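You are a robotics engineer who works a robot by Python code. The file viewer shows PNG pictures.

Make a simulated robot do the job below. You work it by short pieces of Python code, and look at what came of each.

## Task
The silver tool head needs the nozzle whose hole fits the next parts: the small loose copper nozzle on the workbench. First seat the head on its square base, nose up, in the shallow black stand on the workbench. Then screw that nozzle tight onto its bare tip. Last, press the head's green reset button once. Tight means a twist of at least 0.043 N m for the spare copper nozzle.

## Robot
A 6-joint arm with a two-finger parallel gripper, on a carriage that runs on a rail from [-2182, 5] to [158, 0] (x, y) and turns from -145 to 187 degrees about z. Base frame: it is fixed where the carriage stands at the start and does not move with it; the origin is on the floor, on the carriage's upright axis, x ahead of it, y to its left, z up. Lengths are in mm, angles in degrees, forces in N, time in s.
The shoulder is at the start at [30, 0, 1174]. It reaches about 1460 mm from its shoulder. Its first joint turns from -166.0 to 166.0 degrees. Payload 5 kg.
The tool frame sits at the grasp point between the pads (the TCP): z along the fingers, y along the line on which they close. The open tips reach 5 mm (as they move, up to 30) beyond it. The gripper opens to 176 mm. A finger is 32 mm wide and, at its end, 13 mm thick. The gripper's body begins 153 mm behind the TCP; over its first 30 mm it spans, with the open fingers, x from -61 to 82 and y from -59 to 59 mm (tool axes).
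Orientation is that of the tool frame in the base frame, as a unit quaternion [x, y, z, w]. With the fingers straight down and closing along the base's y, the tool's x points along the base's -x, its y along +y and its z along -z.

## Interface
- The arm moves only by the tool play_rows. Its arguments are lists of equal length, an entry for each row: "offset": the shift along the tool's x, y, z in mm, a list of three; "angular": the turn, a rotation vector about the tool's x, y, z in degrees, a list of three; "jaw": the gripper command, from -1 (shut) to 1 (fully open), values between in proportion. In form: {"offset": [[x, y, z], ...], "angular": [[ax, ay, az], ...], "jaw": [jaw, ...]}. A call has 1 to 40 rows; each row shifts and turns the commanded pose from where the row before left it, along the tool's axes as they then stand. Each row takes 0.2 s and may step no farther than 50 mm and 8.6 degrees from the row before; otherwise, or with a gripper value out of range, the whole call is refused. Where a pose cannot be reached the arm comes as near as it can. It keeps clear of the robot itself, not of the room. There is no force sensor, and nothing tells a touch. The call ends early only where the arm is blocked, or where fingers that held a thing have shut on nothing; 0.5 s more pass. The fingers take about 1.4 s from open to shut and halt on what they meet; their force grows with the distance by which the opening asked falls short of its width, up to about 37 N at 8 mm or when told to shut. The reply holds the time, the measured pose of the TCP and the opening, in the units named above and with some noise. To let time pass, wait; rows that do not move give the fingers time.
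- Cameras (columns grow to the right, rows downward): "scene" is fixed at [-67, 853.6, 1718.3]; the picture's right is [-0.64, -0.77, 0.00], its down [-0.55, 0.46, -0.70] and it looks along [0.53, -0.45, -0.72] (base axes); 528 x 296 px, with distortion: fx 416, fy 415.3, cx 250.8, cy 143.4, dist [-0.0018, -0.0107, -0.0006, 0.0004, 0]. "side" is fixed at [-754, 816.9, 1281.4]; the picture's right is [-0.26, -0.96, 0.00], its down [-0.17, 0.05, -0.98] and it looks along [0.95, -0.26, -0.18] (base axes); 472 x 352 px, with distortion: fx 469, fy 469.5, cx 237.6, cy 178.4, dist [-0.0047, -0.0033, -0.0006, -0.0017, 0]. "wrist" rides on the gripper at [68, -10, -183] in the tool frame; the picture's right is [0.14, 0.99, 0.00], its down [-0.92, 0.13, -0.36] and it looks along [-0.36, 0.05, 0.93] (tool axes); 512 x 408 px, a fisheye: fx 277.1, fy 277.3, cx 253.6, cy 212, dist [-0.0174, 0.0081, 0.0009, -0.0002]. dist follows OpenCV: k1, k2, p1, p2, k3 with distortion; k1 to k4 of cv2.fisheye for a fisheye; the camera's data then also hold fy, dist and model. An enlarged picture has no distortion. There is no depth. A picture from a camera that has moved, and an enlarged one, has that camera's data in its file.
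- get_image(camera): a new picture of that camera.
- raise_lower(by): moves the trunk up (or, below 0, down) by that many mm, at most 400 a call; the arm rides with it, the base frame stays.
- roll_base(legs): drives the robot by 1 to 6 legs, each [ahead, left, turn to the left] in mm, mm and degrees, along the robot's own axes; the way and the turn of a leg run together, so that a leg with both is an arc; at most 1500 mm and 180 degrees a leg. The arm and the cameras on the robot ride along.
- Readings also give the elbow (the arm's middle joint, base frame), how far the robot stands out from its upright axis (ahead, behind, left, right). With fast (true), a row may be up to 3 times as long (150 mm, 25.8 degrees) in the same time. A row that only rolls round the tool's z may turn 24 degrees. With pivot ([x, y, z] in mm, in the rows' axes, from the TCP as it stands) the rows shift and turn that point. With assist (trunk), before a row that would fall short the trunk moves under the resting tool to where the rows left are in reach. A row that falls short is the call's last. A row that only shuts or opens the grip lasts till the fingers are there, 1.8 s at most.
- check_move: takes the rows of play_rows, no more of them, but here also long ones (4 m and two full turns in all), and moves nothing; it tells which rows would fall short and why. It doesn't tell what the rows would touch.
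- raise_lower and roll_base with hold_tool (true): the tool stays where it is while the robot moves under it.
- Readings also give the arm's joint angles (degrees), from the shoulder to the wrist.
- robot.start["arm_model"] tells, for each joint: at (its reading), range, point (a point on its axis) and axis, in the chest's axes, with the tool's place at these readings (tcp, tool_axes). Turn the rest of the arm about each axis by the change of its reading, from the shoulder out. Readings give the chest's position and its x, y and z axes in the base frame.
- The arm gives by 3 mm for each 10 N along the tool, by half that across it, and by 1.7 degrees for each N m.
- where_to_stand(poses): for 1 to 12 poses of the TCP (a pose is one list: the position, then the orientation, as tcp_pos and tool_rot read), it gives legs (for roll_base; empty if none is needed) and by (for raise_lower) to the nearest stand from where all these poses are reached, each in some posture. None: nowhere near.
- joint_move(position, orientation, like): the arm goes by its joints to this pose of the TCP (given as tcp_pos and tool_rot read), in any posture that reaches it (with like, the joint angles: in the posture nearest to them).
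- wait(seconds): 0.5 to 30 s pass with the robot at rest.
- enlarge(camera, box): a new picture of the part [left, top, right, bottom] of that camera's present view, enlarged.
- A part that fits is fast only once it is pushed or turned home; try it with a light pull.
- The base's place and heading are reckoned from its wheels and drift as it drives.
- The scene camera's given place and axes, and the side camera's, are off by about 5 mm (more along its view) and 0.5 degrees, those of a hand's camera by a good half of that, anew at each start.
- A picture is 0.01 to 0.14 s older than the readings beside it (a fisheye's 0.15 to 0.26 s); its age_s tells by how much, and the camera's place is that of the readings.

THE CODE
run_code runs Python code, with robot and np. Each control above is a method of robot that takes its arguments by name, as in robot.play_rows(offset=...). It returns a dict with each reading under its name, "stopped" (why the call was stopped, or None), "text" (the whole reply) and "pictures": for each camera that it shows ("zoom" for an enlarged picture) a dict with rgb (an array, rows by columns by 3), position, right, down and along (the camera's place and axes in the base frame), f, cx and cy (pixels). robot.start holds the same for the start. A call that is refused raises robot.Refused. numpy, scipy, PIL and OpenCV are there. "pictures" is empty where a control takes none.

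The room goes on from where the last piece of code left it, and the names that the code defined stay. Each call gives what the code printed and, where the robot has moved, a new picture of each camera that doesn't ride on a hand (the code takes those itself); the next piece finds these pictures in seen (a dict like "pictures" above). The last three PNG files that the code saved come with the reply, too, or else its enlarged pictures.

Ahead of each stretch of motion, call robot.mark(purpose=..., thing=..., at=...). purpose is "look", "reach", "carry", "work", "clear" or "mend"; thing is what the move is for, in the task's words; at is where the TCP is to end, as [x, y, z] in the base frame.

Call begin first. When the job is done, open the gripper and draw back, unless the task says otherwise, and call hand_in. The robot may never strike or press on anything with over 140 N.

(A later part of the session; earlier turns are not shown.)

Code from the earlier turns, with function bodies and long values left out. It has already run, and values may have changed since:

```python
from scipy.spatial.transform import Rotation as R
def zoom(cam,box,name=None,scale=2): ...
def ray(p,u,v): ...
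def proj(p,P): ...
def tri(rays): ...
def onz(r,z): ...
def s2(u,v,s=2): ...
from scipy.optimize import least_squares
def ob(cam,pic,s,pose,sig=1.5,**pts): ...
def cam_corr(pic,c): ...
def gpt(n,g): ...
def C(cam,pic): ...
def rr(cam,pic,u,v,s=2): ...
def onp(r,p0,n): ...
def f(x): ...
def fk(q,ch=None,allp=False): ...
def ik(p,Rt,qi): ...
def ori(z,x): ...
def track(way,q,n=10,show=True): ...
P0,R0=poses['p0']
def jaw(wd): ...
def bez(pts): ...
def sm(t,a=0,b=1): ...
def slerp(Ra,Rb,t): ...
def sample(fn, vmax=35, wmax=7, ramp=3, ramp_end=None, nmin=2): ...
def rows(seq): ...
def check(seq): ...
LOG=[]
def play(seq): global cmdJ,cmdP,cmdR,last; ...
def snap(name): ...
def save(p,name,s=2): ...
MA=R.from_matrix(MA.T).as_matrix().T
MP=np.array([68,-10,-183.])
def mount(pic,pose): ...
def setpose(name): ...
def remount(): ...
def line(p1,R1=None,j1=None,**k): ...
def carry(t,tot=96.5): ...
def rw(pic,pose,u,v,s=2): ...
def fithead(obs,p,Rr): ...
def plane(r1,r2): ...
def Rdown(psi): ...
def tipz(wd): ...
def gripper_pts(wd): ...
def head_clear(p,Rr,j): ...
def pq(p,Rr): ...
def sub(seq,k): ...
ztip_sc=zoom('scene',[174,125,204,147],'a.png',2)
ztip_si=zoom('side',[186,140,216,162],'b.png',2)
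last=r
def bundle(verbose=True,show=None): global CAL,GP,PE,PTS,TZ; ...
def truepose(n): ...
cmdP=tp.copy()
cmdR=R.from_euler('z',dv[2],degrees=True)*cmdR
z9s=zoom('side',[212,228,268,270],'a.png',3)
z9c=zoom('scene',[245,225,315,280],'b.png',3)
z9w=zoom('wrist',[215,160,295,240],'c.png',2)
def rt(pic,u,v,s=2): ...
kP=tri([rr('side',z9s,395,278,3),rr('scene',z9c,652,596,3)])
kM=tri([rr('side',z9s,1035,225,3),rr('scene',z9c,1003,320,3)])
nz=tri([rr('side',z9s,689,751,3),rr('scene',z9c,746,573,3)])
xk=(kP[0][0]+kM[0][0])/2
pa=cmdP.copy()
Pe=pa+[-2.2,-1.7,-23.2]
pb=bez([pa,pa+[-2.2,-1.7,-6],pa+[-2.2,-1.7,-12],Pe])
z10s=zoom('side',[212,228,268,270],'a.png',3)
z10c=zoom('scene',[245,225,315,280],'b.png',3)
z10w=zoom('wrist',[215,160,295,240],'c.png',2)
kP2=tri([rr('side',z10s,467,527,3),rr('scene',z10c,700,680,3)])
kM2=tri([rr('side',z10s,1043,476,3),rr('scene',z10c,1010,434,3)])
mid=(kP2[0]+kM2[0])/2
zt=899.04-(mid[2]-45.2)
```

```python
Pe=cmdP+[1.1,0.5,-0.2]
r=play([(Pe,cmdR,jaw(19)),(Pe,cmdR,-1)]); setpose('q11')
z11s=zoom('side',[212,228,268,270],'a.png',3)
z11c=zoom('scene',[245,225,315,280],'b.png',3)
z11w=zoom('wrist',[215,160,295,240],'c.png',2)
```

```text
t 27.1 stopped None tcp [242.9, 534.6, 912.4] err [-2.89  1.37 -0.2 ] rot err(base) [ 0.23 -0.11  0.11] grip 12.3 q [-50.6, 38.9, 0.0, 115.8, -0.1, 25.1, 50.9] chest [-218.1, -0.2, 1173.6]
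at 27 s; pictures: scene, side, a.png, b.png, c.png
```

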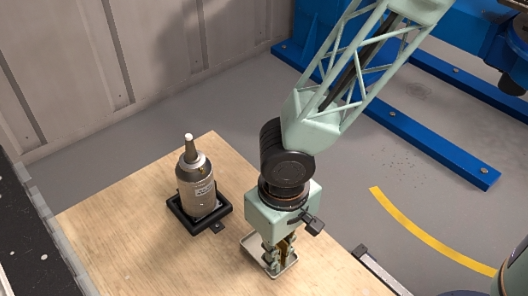

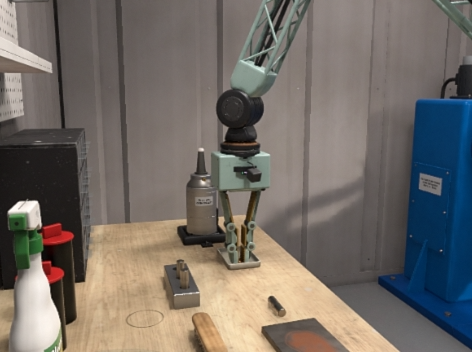

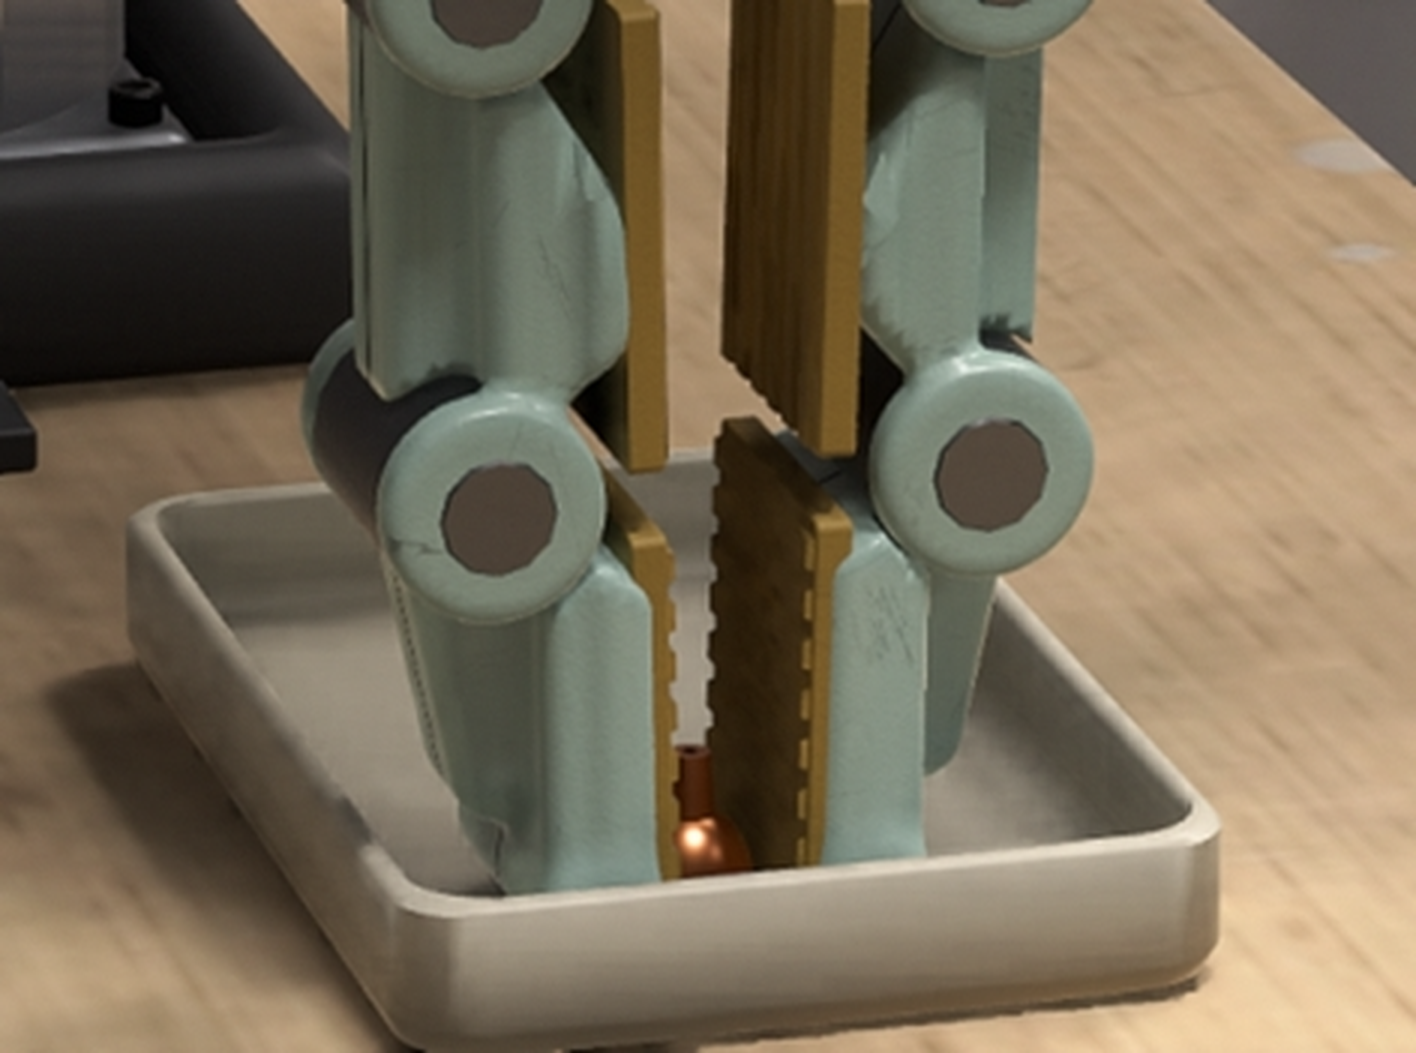

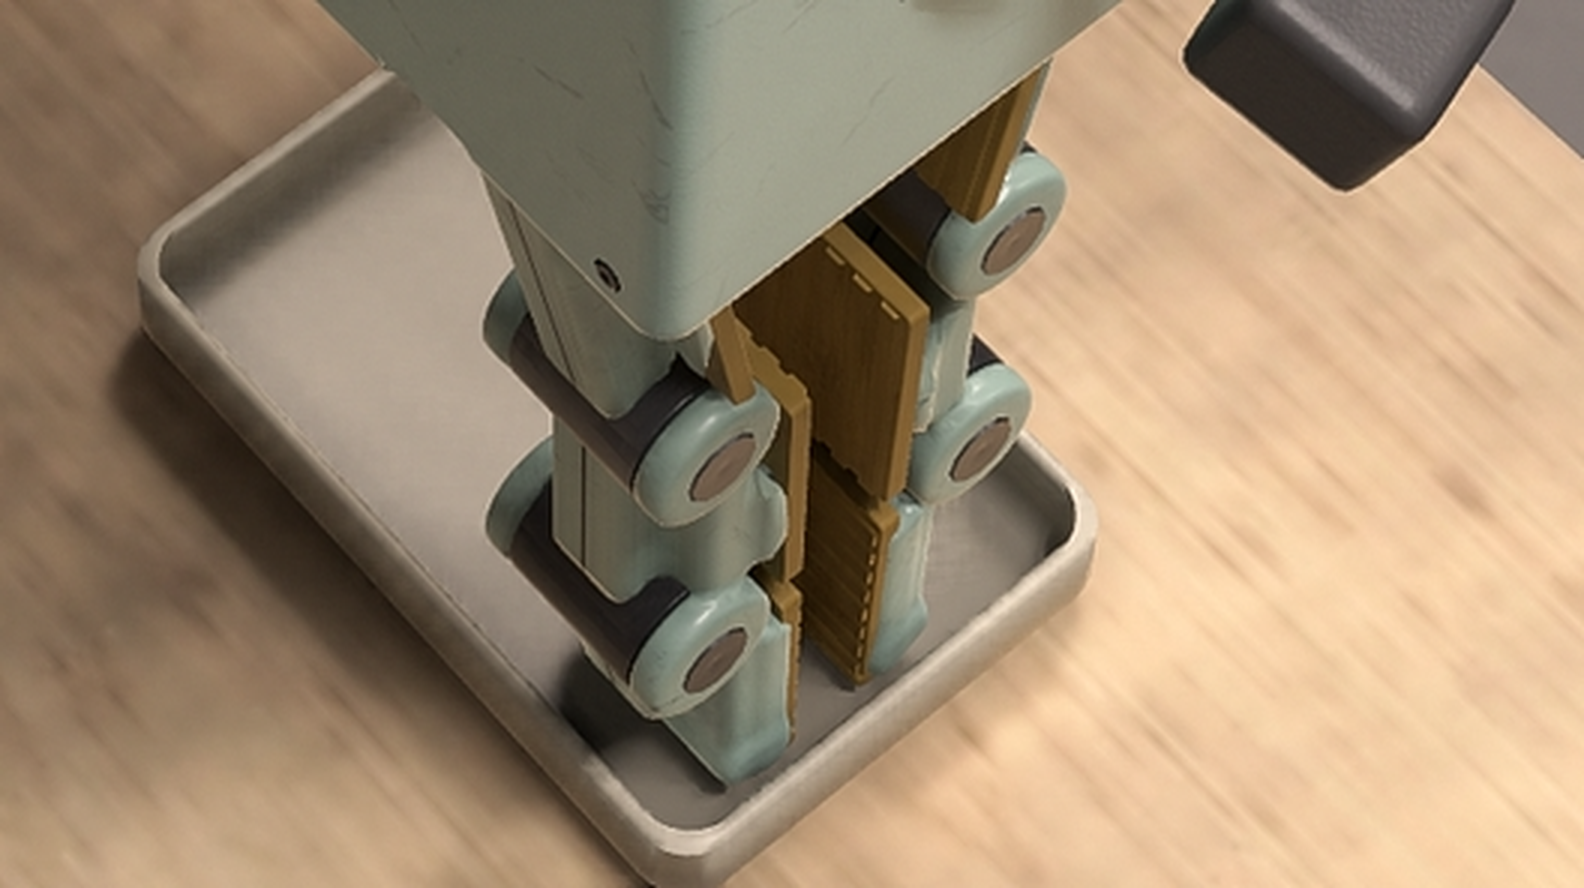

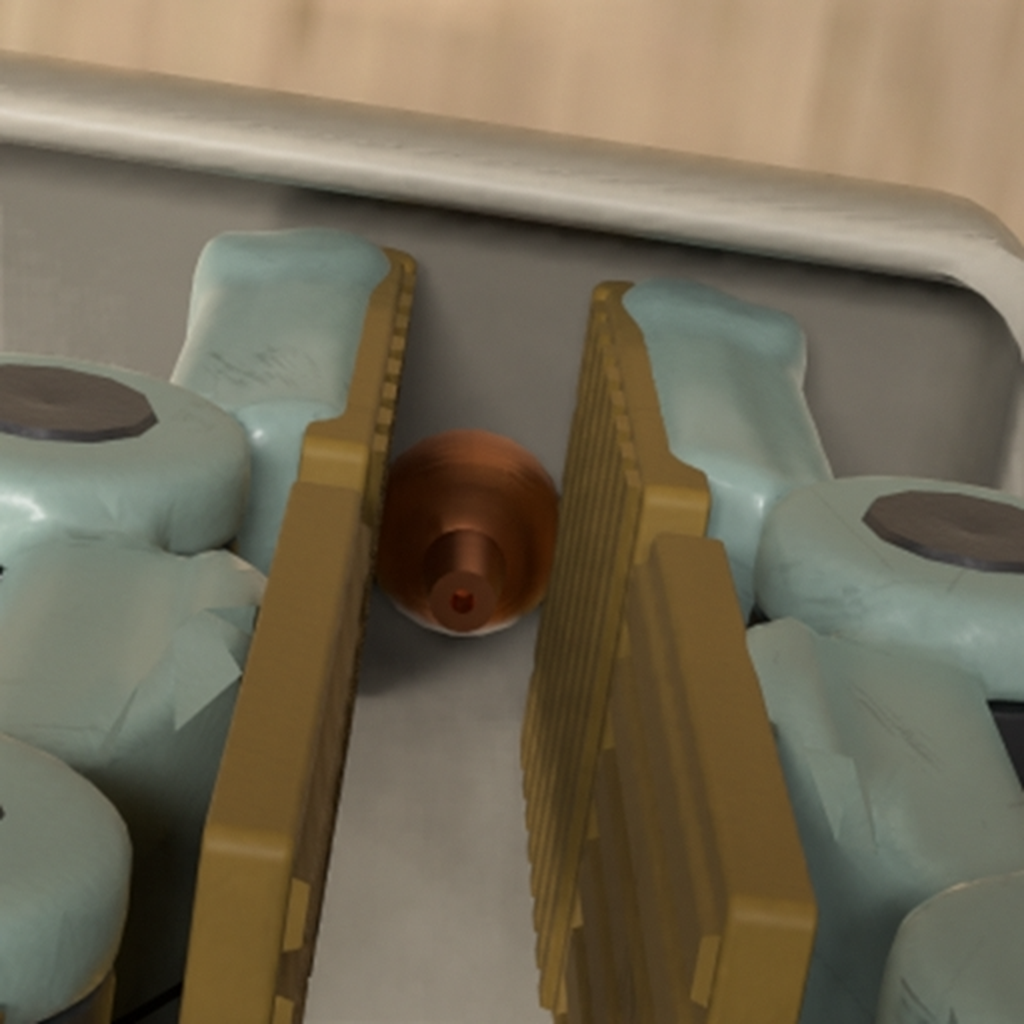

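```python
NT=onz(rt(z11w,463,601),12.9); NB=NT+[0,0,15.4]; print(NT)
TIP=PTS['tip'].copy()
PSI0=-169
Ph=TIP+[0,0,8.5]-Rdown(PSI0).apply(NB)-np.array([0,0.8,-0.6])
pa=cmdP.copy()
pb=bez([pa,pa+[0,0,90],pa+[0,0,180],Ph+[-120,-22,45],Ph+[0,0,45],Ph])
seq=sample(lambda t:(pb(t),Rdown(PSI0*sm(t,0.07,0.97)),-1),vmax=30,wmax=8.3,ramp=3,ramp_end=4)
check(seq)
for s_ in seq: print(s_[0],np.round(head_clear(s_[0],s_[1],jaw(12))),round(np.degrees((s_[1]*R0.inv()).magnitude())))
```

```text
[-1.26 -0.08 12.9 ]
27 rows; q min [ -50.92   28.77    0.     76.54    0.     26.26 -128.29] max [-40.71  38.37   0.   115.37   0.01  66.05  50.92] maxstep [0.56 1.97 0.   2.26 0.   3.03 8.56]
every row is in reach
[245.8  533.23 919.83] [158. 893.] 0
[245.92 533.25 934.29] [160. 907.] 0
[246.72 533.39 955.96] [163. 929.] 0
[249.71 533.91 984.71] [166. 957.] 5
[ 255.27  534.87 1011.85] [163. 985.] 12
[ 261.79  536.01 1033.01] [ 160. 1006.] 20
[ 268.94  537.26 1050.77] [ 150. 1024.] 28
[ 276.64  538.62 1066.47] [ 139. 1039.] 36
[ 284.87  540.06 1080.7 ] [ 132. 1053.] 44
[ 293.58  541.59 1093.78] [ 145. 1067.] 52
[ 302.76  543.21 1105.93] [ 135. 1079.] 60
[ 312.38  544.91 1117.24] [ 125. 1090.] 68
[ 322.44  546.69 1127.81] [ 115. 1101.] 76
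[ 332.93  548.55 1137.67] [ 107. 1110.] 84
[ 343.85  550.48 1146.84] [ 101. 1120.] 92
[ 355.19  552.5  1155.33] [  95. 1128.] 100
[ 366.97  554.59 1163.13] [  84. 1136.] 108
[ 379.2   556.78 1170.18] [  74. 1143.] 116
[ 391.91  559.05 1176.43] [  61. 1149.] 124
[ 405.12  561.41 1181.77] [  50. 1155.] 132
[ 418.9   563.89 1186.01] [  41. 1159.] 140
[ 433.37  566.49 1188.86] [  35. 1162.] 148
[ 448.75  569.26 1189.67] [  33. 1162.] 156
[ 462.12  571.68 1187.69] [  31. 1160.] 163
[ 473.72  573.79 1181.97] [  25. 1155.] 167
[ 480.19  574.97 1172.66] [  16. 1145.] 169
[ 481.03  575.13 1166.97] [  10. 1140.] 169
at 27 s; pictures: scene, side
```

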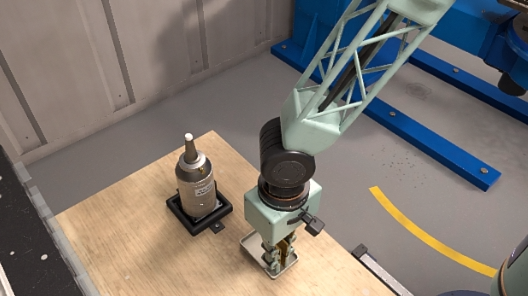

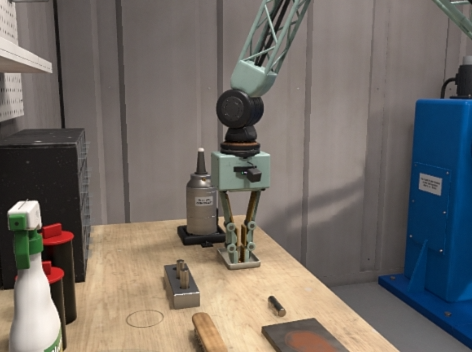

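```python
robot.mark(purpose='carry',thing='copper nozzle',at=(Ph-[0,0,8.5]).tolist())
r=play(seq); setpose('q12')
SB=[180,124,222,156]; CB=[158,98,222,148]; WB=[215,160,295,240]
z12s=zoom('side',SB,'a.png',3)
z12c=zoom('scene',CB,'b.png',3)
z12w=zoom('wrist',WB,'c.png',2)
```

```text
t 32.9 stopped None tcp [477.3, 575.0, 1166.7] err [-3.73 -0.13 -0.27] rot err(base) [-0.02 -0.23 -0.02] grip 12.3 q [-40.4, 37.7, 0.0, 77.4, 0.1, 64.7, -128.3] chest [-218.1, -0.1, 1173.6]
at 33 s; pictures: scene, side, a.png, b.png, c.png
```

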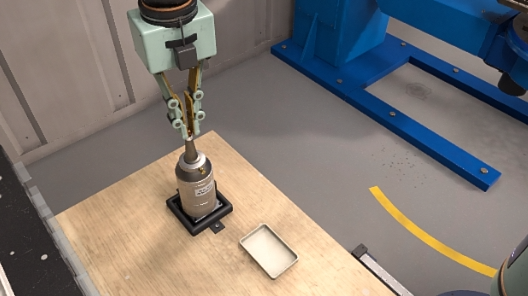

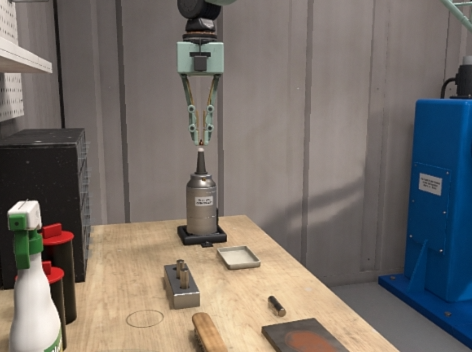

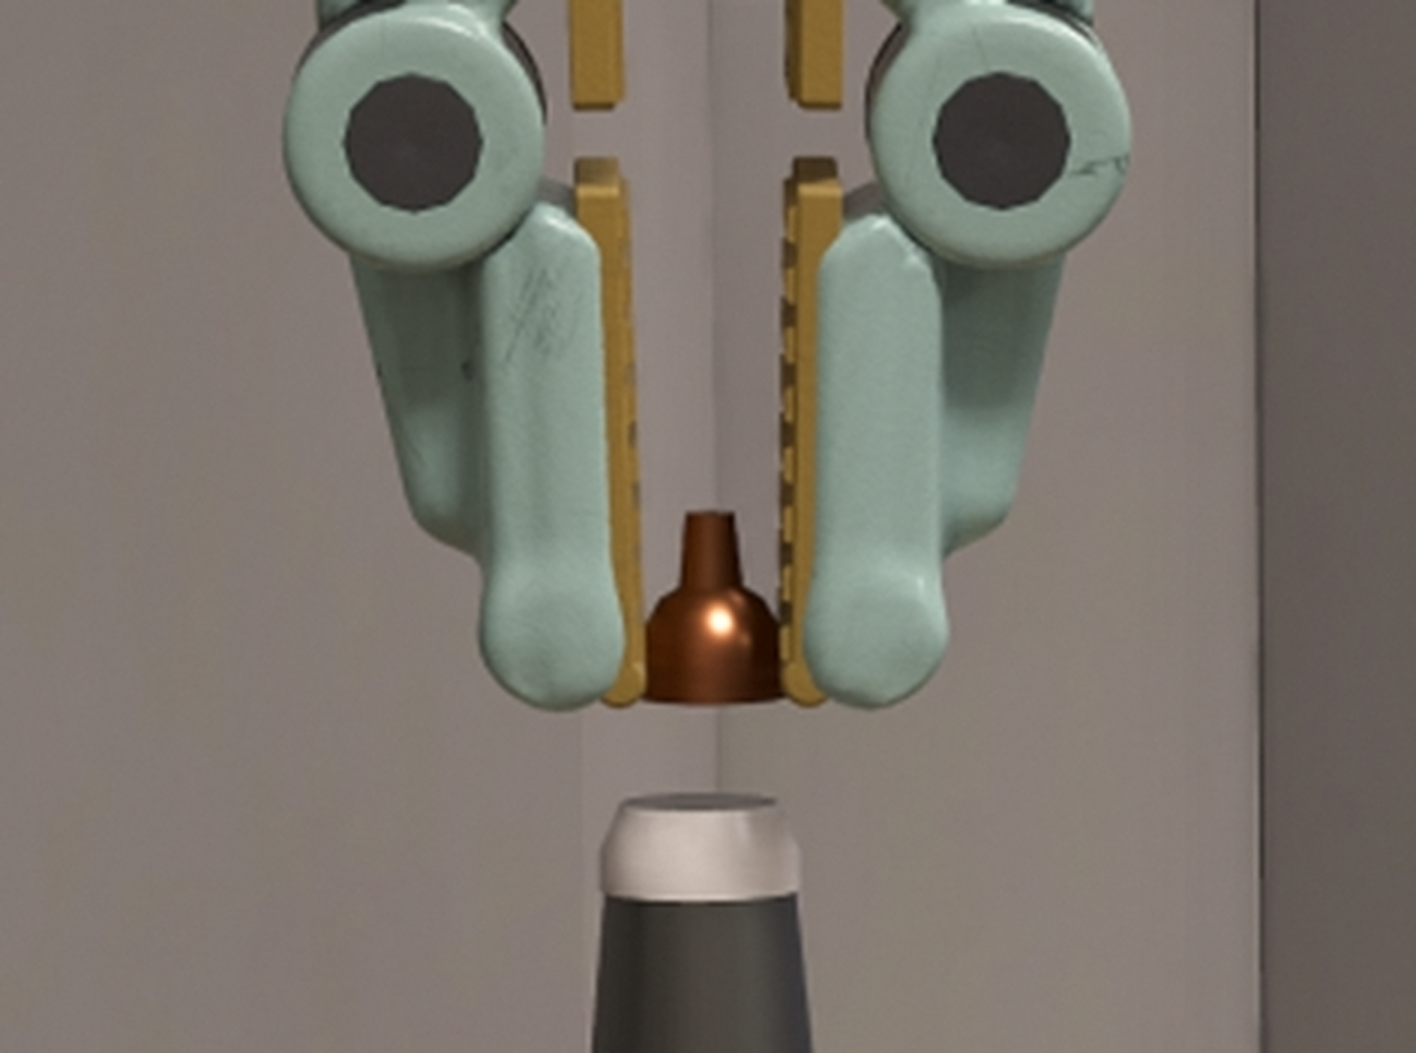

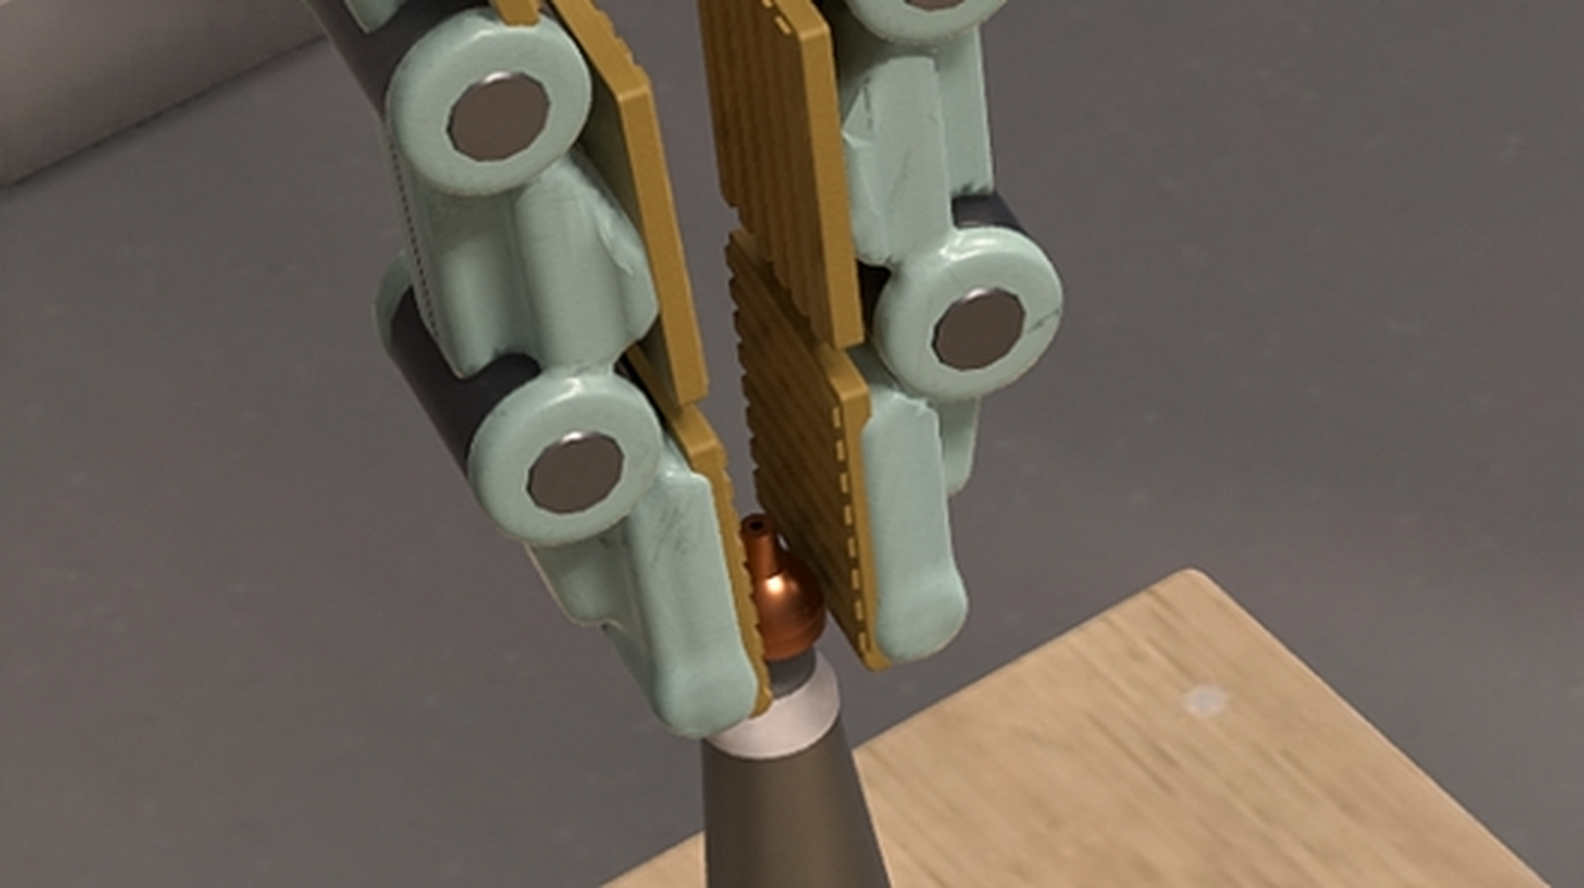

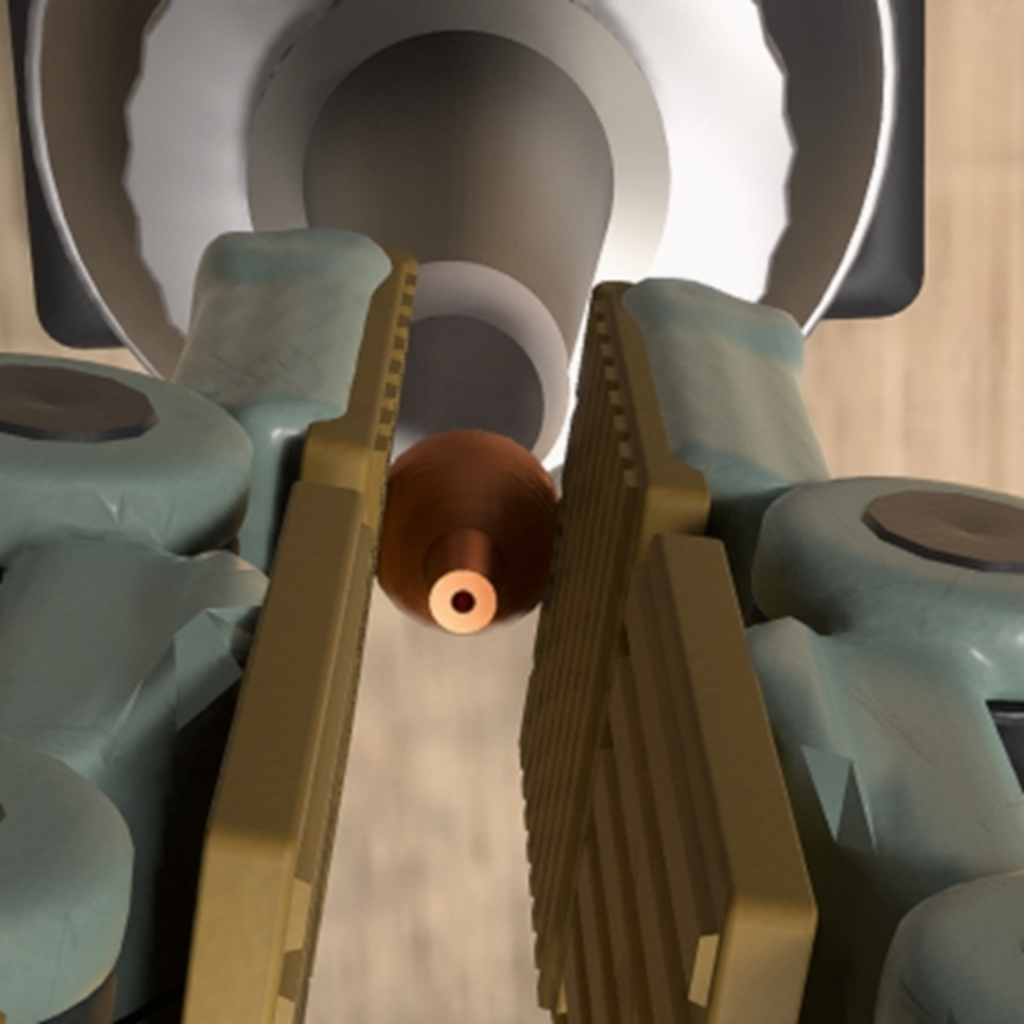

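```python
TIPF=tri([rr('scene',ztip_sc,508,279),rr('side',ztip_si,463,268)]); print('tip fixed',TIPF); TIPF=TIPF[0]
nt=tri([rr('scene',z12c,757,525,3),rr('side',z12s,709,514,3)]); print('noz top',nt, 'diff',nt[0]-TIPF)
nb=onp(rr('side',z12s,715,697,3),nt[0],[1,-.195,0]); tt=onp(rr('side',z12s,698,802,3),TIPF,[1,-.195,0]); print('noz bottom',nb,'tip',tt,'in tool',cmdR.inv().apply(tt-nb))
gap=nb[2]-tt[2]
def circ(pts,z,pic,rad=None):
    P=np.array([onz(rt(pic,*uv),z)[:2] for uv in pts])
    s=least_squares(lambda x:np.linalg.norm(P-x[:2],axis=1)-(rad or x[2]),[*P.mean(0)-[2,0],6]); return s.x,s.fun
print('tip face',circ([(455,315),(544,403),(520,341),(531,449),(412,326)],28.3+gap,z12w))
print('collar',circ([(304,180),(614,185),(460,31),(350,75),(570,77)],28.3+gap+65,z12w))
print('noz bottom',circ([(473,430),(410,451),(535,457),(555,487),(390,476)],28.3,z12w,6.15))
```

```text
tip fixed (array([ 479.65,  576.35, 1129.7 ]), [0.09, 0.09])
noz top (array([ 476.41,  575.8 , 1153.5 ]), [0.12, 0.12]) diff [-3.24 -0.55 23.8 ]
noz bottom [ 476.37  575.63 1138.58] tip [ 479.68  576.51 1129.66] in tool [ 3.08 -1.49  8.92]
tip face (array([ 3.7 , -1.52,  5.94]), array([ 0.01, -0.07,  0.04,  0.04, -0.02]))
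collar (array([ 2.86, -1.78, 12.97]), array([ 0.01, -0.01,  0.  , -0.02,  0.02]))
noz bottom (array([-1.53,  0.24,  6.  ]), array([ 0.13,  0.02, -0.01, -0.13, -0.15]))
at 33 s; pictures: none, as the robot has not moved
```

```python
z12s2=zoom('side',SB); z12c2=zoom('scene',CB); z12w2=zoom('wrist',WB,'c.png',2)
for a,b in ((z12s,z12s2),(z12c,z12c2),(z12w,z12w2)): print(np.abs(a['rgb'].astype(int)-b['rgb']).mean(),b['age_s'],b['position'],b['f'],b['cx'],b['cy'])
z12c3=zoom('scene',[174,121,204,143],'a.png',2); z12s3=zoom('side',[186,136,216,158],'b.png',2)
for k in (ztip_sc,z12c3,ztip_si,z12s3): print({a:b for a,b in k.items() if a!='rgb'})
```

```text
0.8005637645468154 0.107 [-754.   816.9 1281.4] 5151.7 637.7 596.8
0.8122717888342889 0.103 [ -67.   853.6 1718.3] 2461.2 623.9 268.7
2.8545494079589844 0.219 [ 546.1  570.7 1349.8] 1740.6 246.7 333.4
{'position': array([ -67. ,  853.6, 1718.3]), 'right': array([-0.64, -0.77,  0.  ]), 'down': array([-0.55,  0.46, -0.7 ]), 'along': array([ 0.53, -0.45, -0.72]), 'f': 5602.3, 'cx': 1096.6, 'cy': 247.7, 'age_s': 0.129}
{'position': array([ -67. ,  853.6, 1718.3]), 'right': array([-0.64, -0.77,  0.  ]), 'down': array([-0.55,  0.46, -0.7 ]), 'along': array([ 0.53, -0.45, -0.72]), 'f': 5602.3, 'cx': 1096.6, 'cy': 301.9, 'age_s': 0.103}
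{'position': array([-754. ,  816.9, 1281.4]), 'right': array([-0.26, -0.96,  0.  ]), 'down': array([-0.17,  0.05, -0.98]), 'along': array([ 0.95, -0.26, -0.18]), 'f': 7343.6, 'cx': 808.7, 'cy': 603.9, 'age_s': 0.133}
{'position': array([-754. ,  816.9, 1281.4]), 'right': array([-0.26, -0.96,  0.  ]), 'down': array([-0.17,  0.05, -0.98]), 'along': array([ 0.95, -0.26, -0.18]), 'f': 7343.6, 'cx': 808.7, 'cy': 666.4, 'age_s': 0.107}
at 33 s; pictures: c.png, a.png, b.png
```

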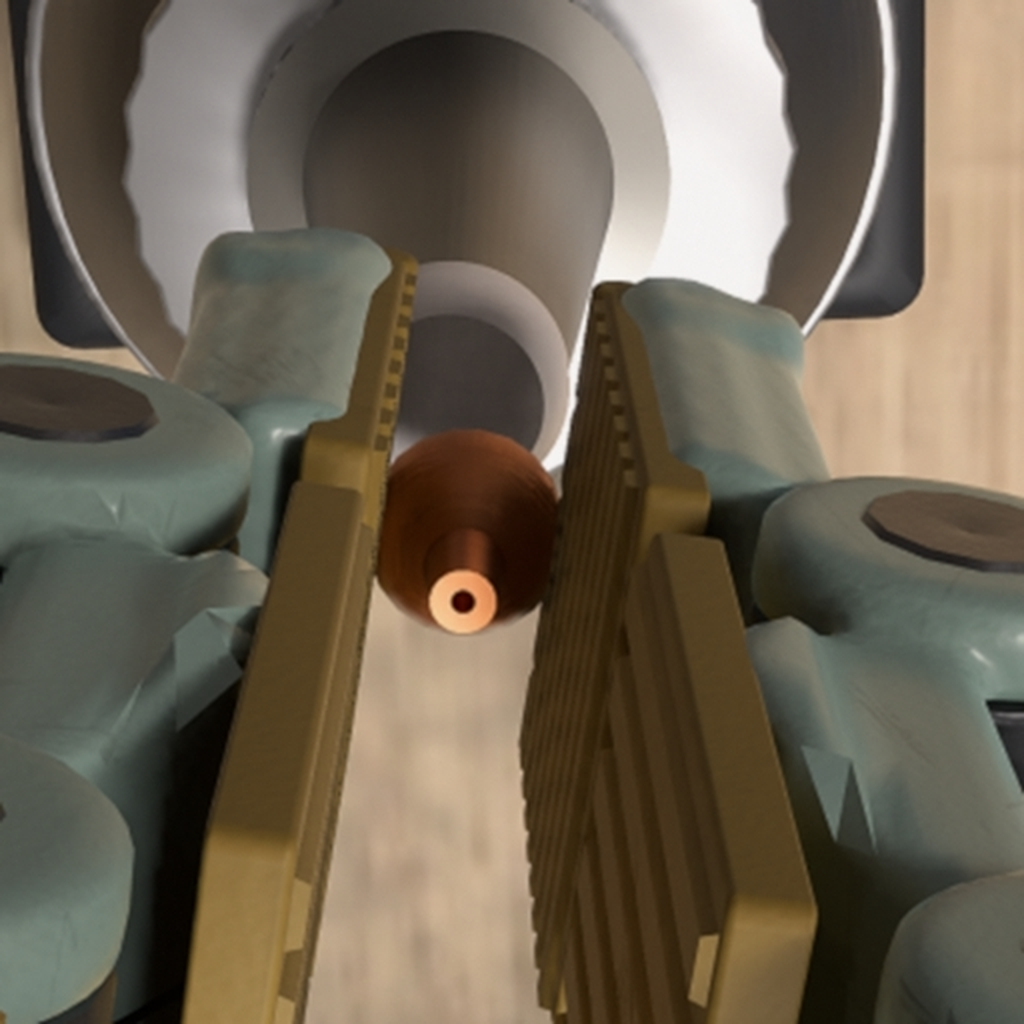

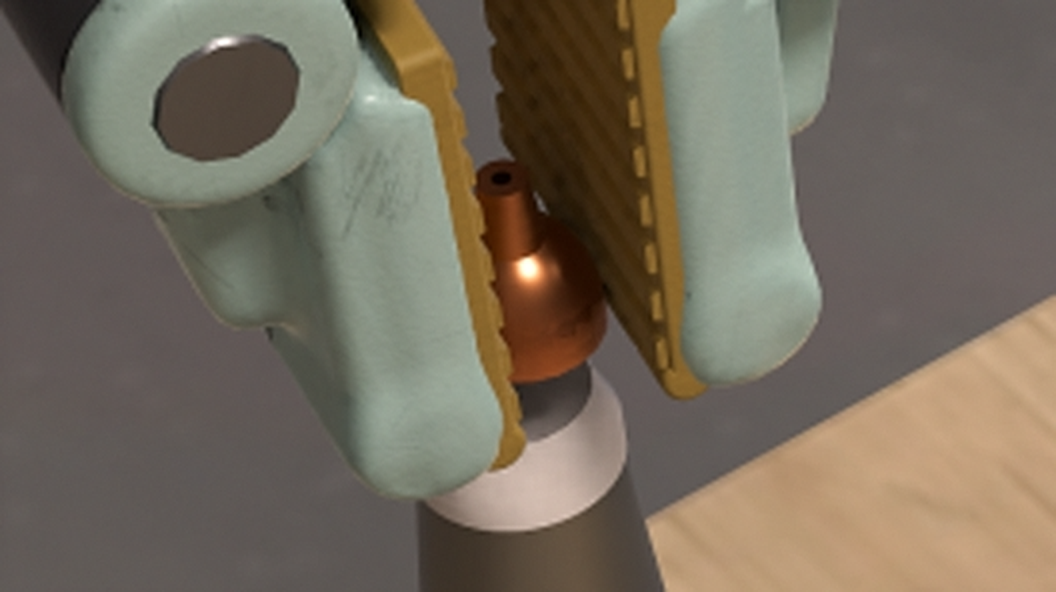

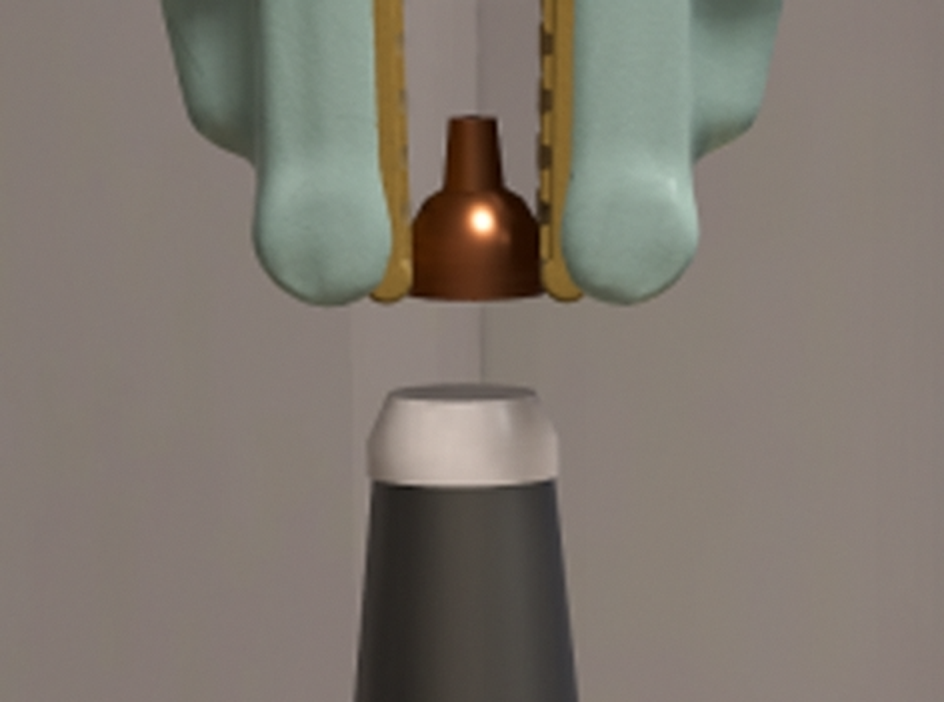

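```python
def settle(t=0.5):
    global last
    r=robot.wait(seconds=t); last=r
    print('t',r['time_s'],'tcp',r['tcp_pos'],'err',np.array(r['tcp_pos'])-cmdP,'rot err',np.degrees((R.from_quat(r['tool_rot'])*cmdR.inv()).as_rotvec()),'grip',r['grip_width'],'q',r['joint angles'])
settle()
SB2=[186,136,216,158]; CB2=[174,121,204,143]
z13c=zoom('scene',CB2,'a.png',2); z13s=zoom('side',SB2,'b.png',2); z13w=zoom('wrist',WB,'c.png',2)
```

```text
t 33.4 tcp [476.0, 575.3, 1168.8] err [-5.03  0.17  1.83] rot err [ 0.09 -0.24 -0.02] grip 12.3 q [-40.4, 37.7, 0.0, 77.5, 0.0, 64.6, -128.3]
at 33 s; pictures: scene, side, a.png, b.png, c.png
```

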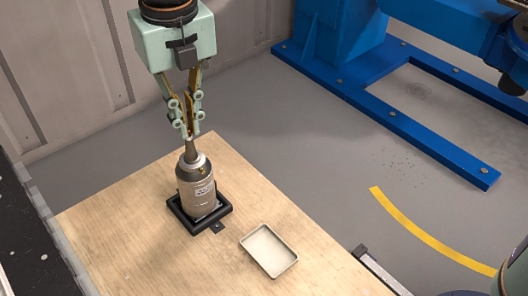

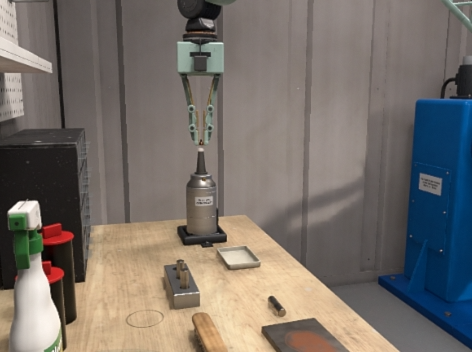

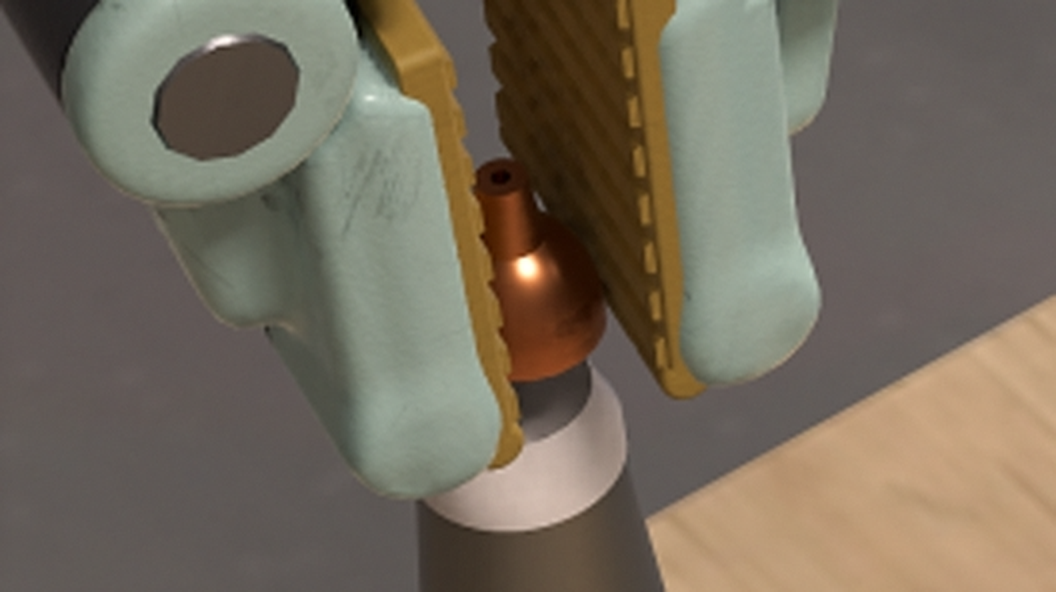

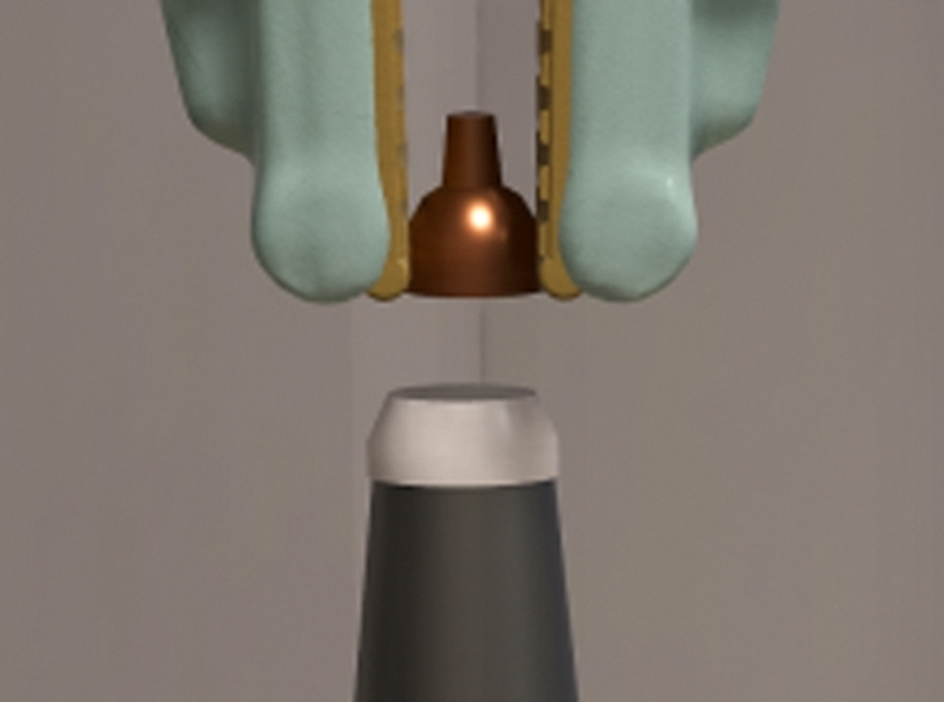

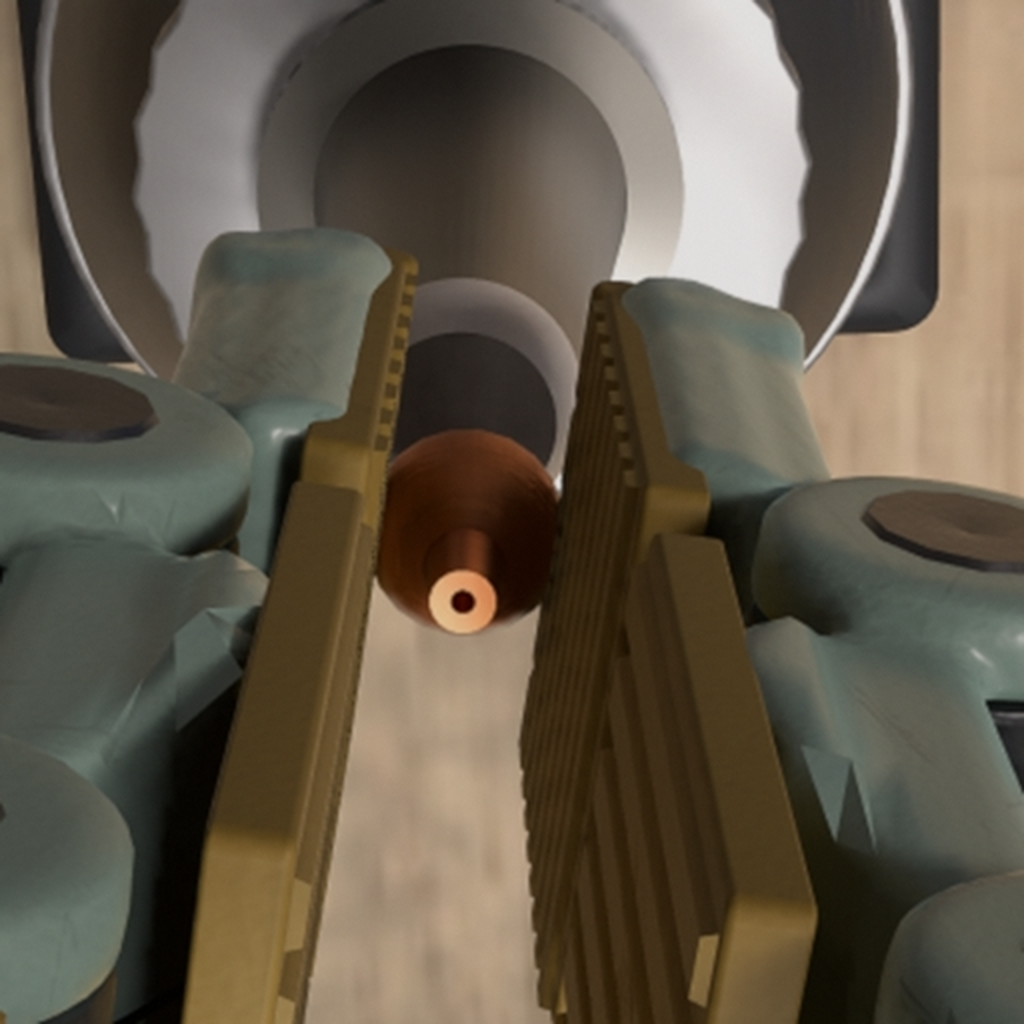

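```python
nt=tri([rr('scene',z13c,500,177),rr('side',z13s,471,114)]); print('noz top',nt,'diff',nt[0]-TIPF)
nb=onp(rr('side',z13s,474,291),nt[0],[1,-.195,0]); tt=onp(rr('side',z13s,463,393),TIPF,[1,-.195,0]); print('noz bottom',nb,'tip',tt,'in tool',cmdR.inv().apply(tt-nb))
gap=nb[2]-tt[2]
print('tip face',circ([(467,332),(556,420),(531,357),(424,343),(552,446)],28.0+gap,z13w))
print('collar',circ([(315,195),(626,200),(471,45)],28.0+gap+65,z13w))
print('noz bottom',circ([(473,430),(410,451),(535,457),(555,487),(390,476)],28.0,z13w,6.15))
for l in LOG[-4:]: print(l[0],l[2])
for q in ([-50.5,37.2,0,115.0,-0.1,27.6,50.8],[-50.6,38.8,0,116.0,-0.1,25.0,50.9],[-50.6,38.9,0,115.8,-0.1,25.1,50.9],last['joint angles']): print(fk(np.array(q))[0],fk(np.array(q))[1].apply([0,0,1])*57.3)
```

```text
noz top (array([ 475.89,  576.09, 1154.  ]), [0.07, 0.07]) diff [-3.76 -0.27 24.31]
noz bottom [ 475.89  576.1  1138.84] tip [ 479.67  576.44 1129.67] in tool [ 3.64 -1.05  9.18]
tip face (array([ 2.75, -0.54,  5.89]), array([-0.  , -0.04,  0.02, -0.  ,  0.03]))
collar (array([ 1.81, -0.66, 13.03]), array([ 0.,  0., -0.]))
noz bottom (array([-1.44,  0.22,  6.  ]), array([ 0.13,  0.02, -0.01, -0.13, -0.16]))
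[246.89 534.43 936.  ] [246.2, 534.7, 937.5]
[244.69 532.73 912.8 ] [242.2, 532.5, 912.7]
[245.79 533.23 912.6 ] [242.9, 534.6, 912.4]
[ 481.03  575.13 1166.97] [477.3, 575.0, 1166.7]
[251.18 531.41 935.52] [  0.17   0.13 -57.3 ]
[247.27 528.58 912.01] [  0.17   0.13 -57.3 ]
[248.25 529.77 911.66] [  0.17   0.13 -57.3 ]
[ 481.85  569.58 1167.3 ] [  0.16   0.13 -57.3 ]
at 33 s; pictures: none, as the robot has not moved
```

```python
pa=cmdP.copy()
robot.mark(purpose='carry',thing='copper nozzle',at=(pa+[4,0.1,-9.2]).tolist())
seq=[(pa+d,cmdR,-1) for d in ([2,0.05,-1.2],[3.6,0.1,-3.4],[4.0,0.1,-5.2],[4.0,0.1,-6.0],[4.0,0.1,-6.2])]
r=play(seq)
z14c=zoom('scene',CB2,'a.png',2); z14s=zoom('side',SB2,'b.png',2); z14w=zoom('wrist',WB,'c.png',2)
```

```text
t 34.5 stopped None tcp [480.6, 575.0, 1162.2] err [-4.43 -0.23  1.43] rot err(base) [ 0.09 -0.24 -0.02] grip 12.3 q [-40.2, 38.2, 0.0, 77.2, 0.0, 64.4, -128.4] chest [-218.1, -0.2, 1173.6]
at 34 s; pictures: scene, side, a.png, b.png, c.png
```

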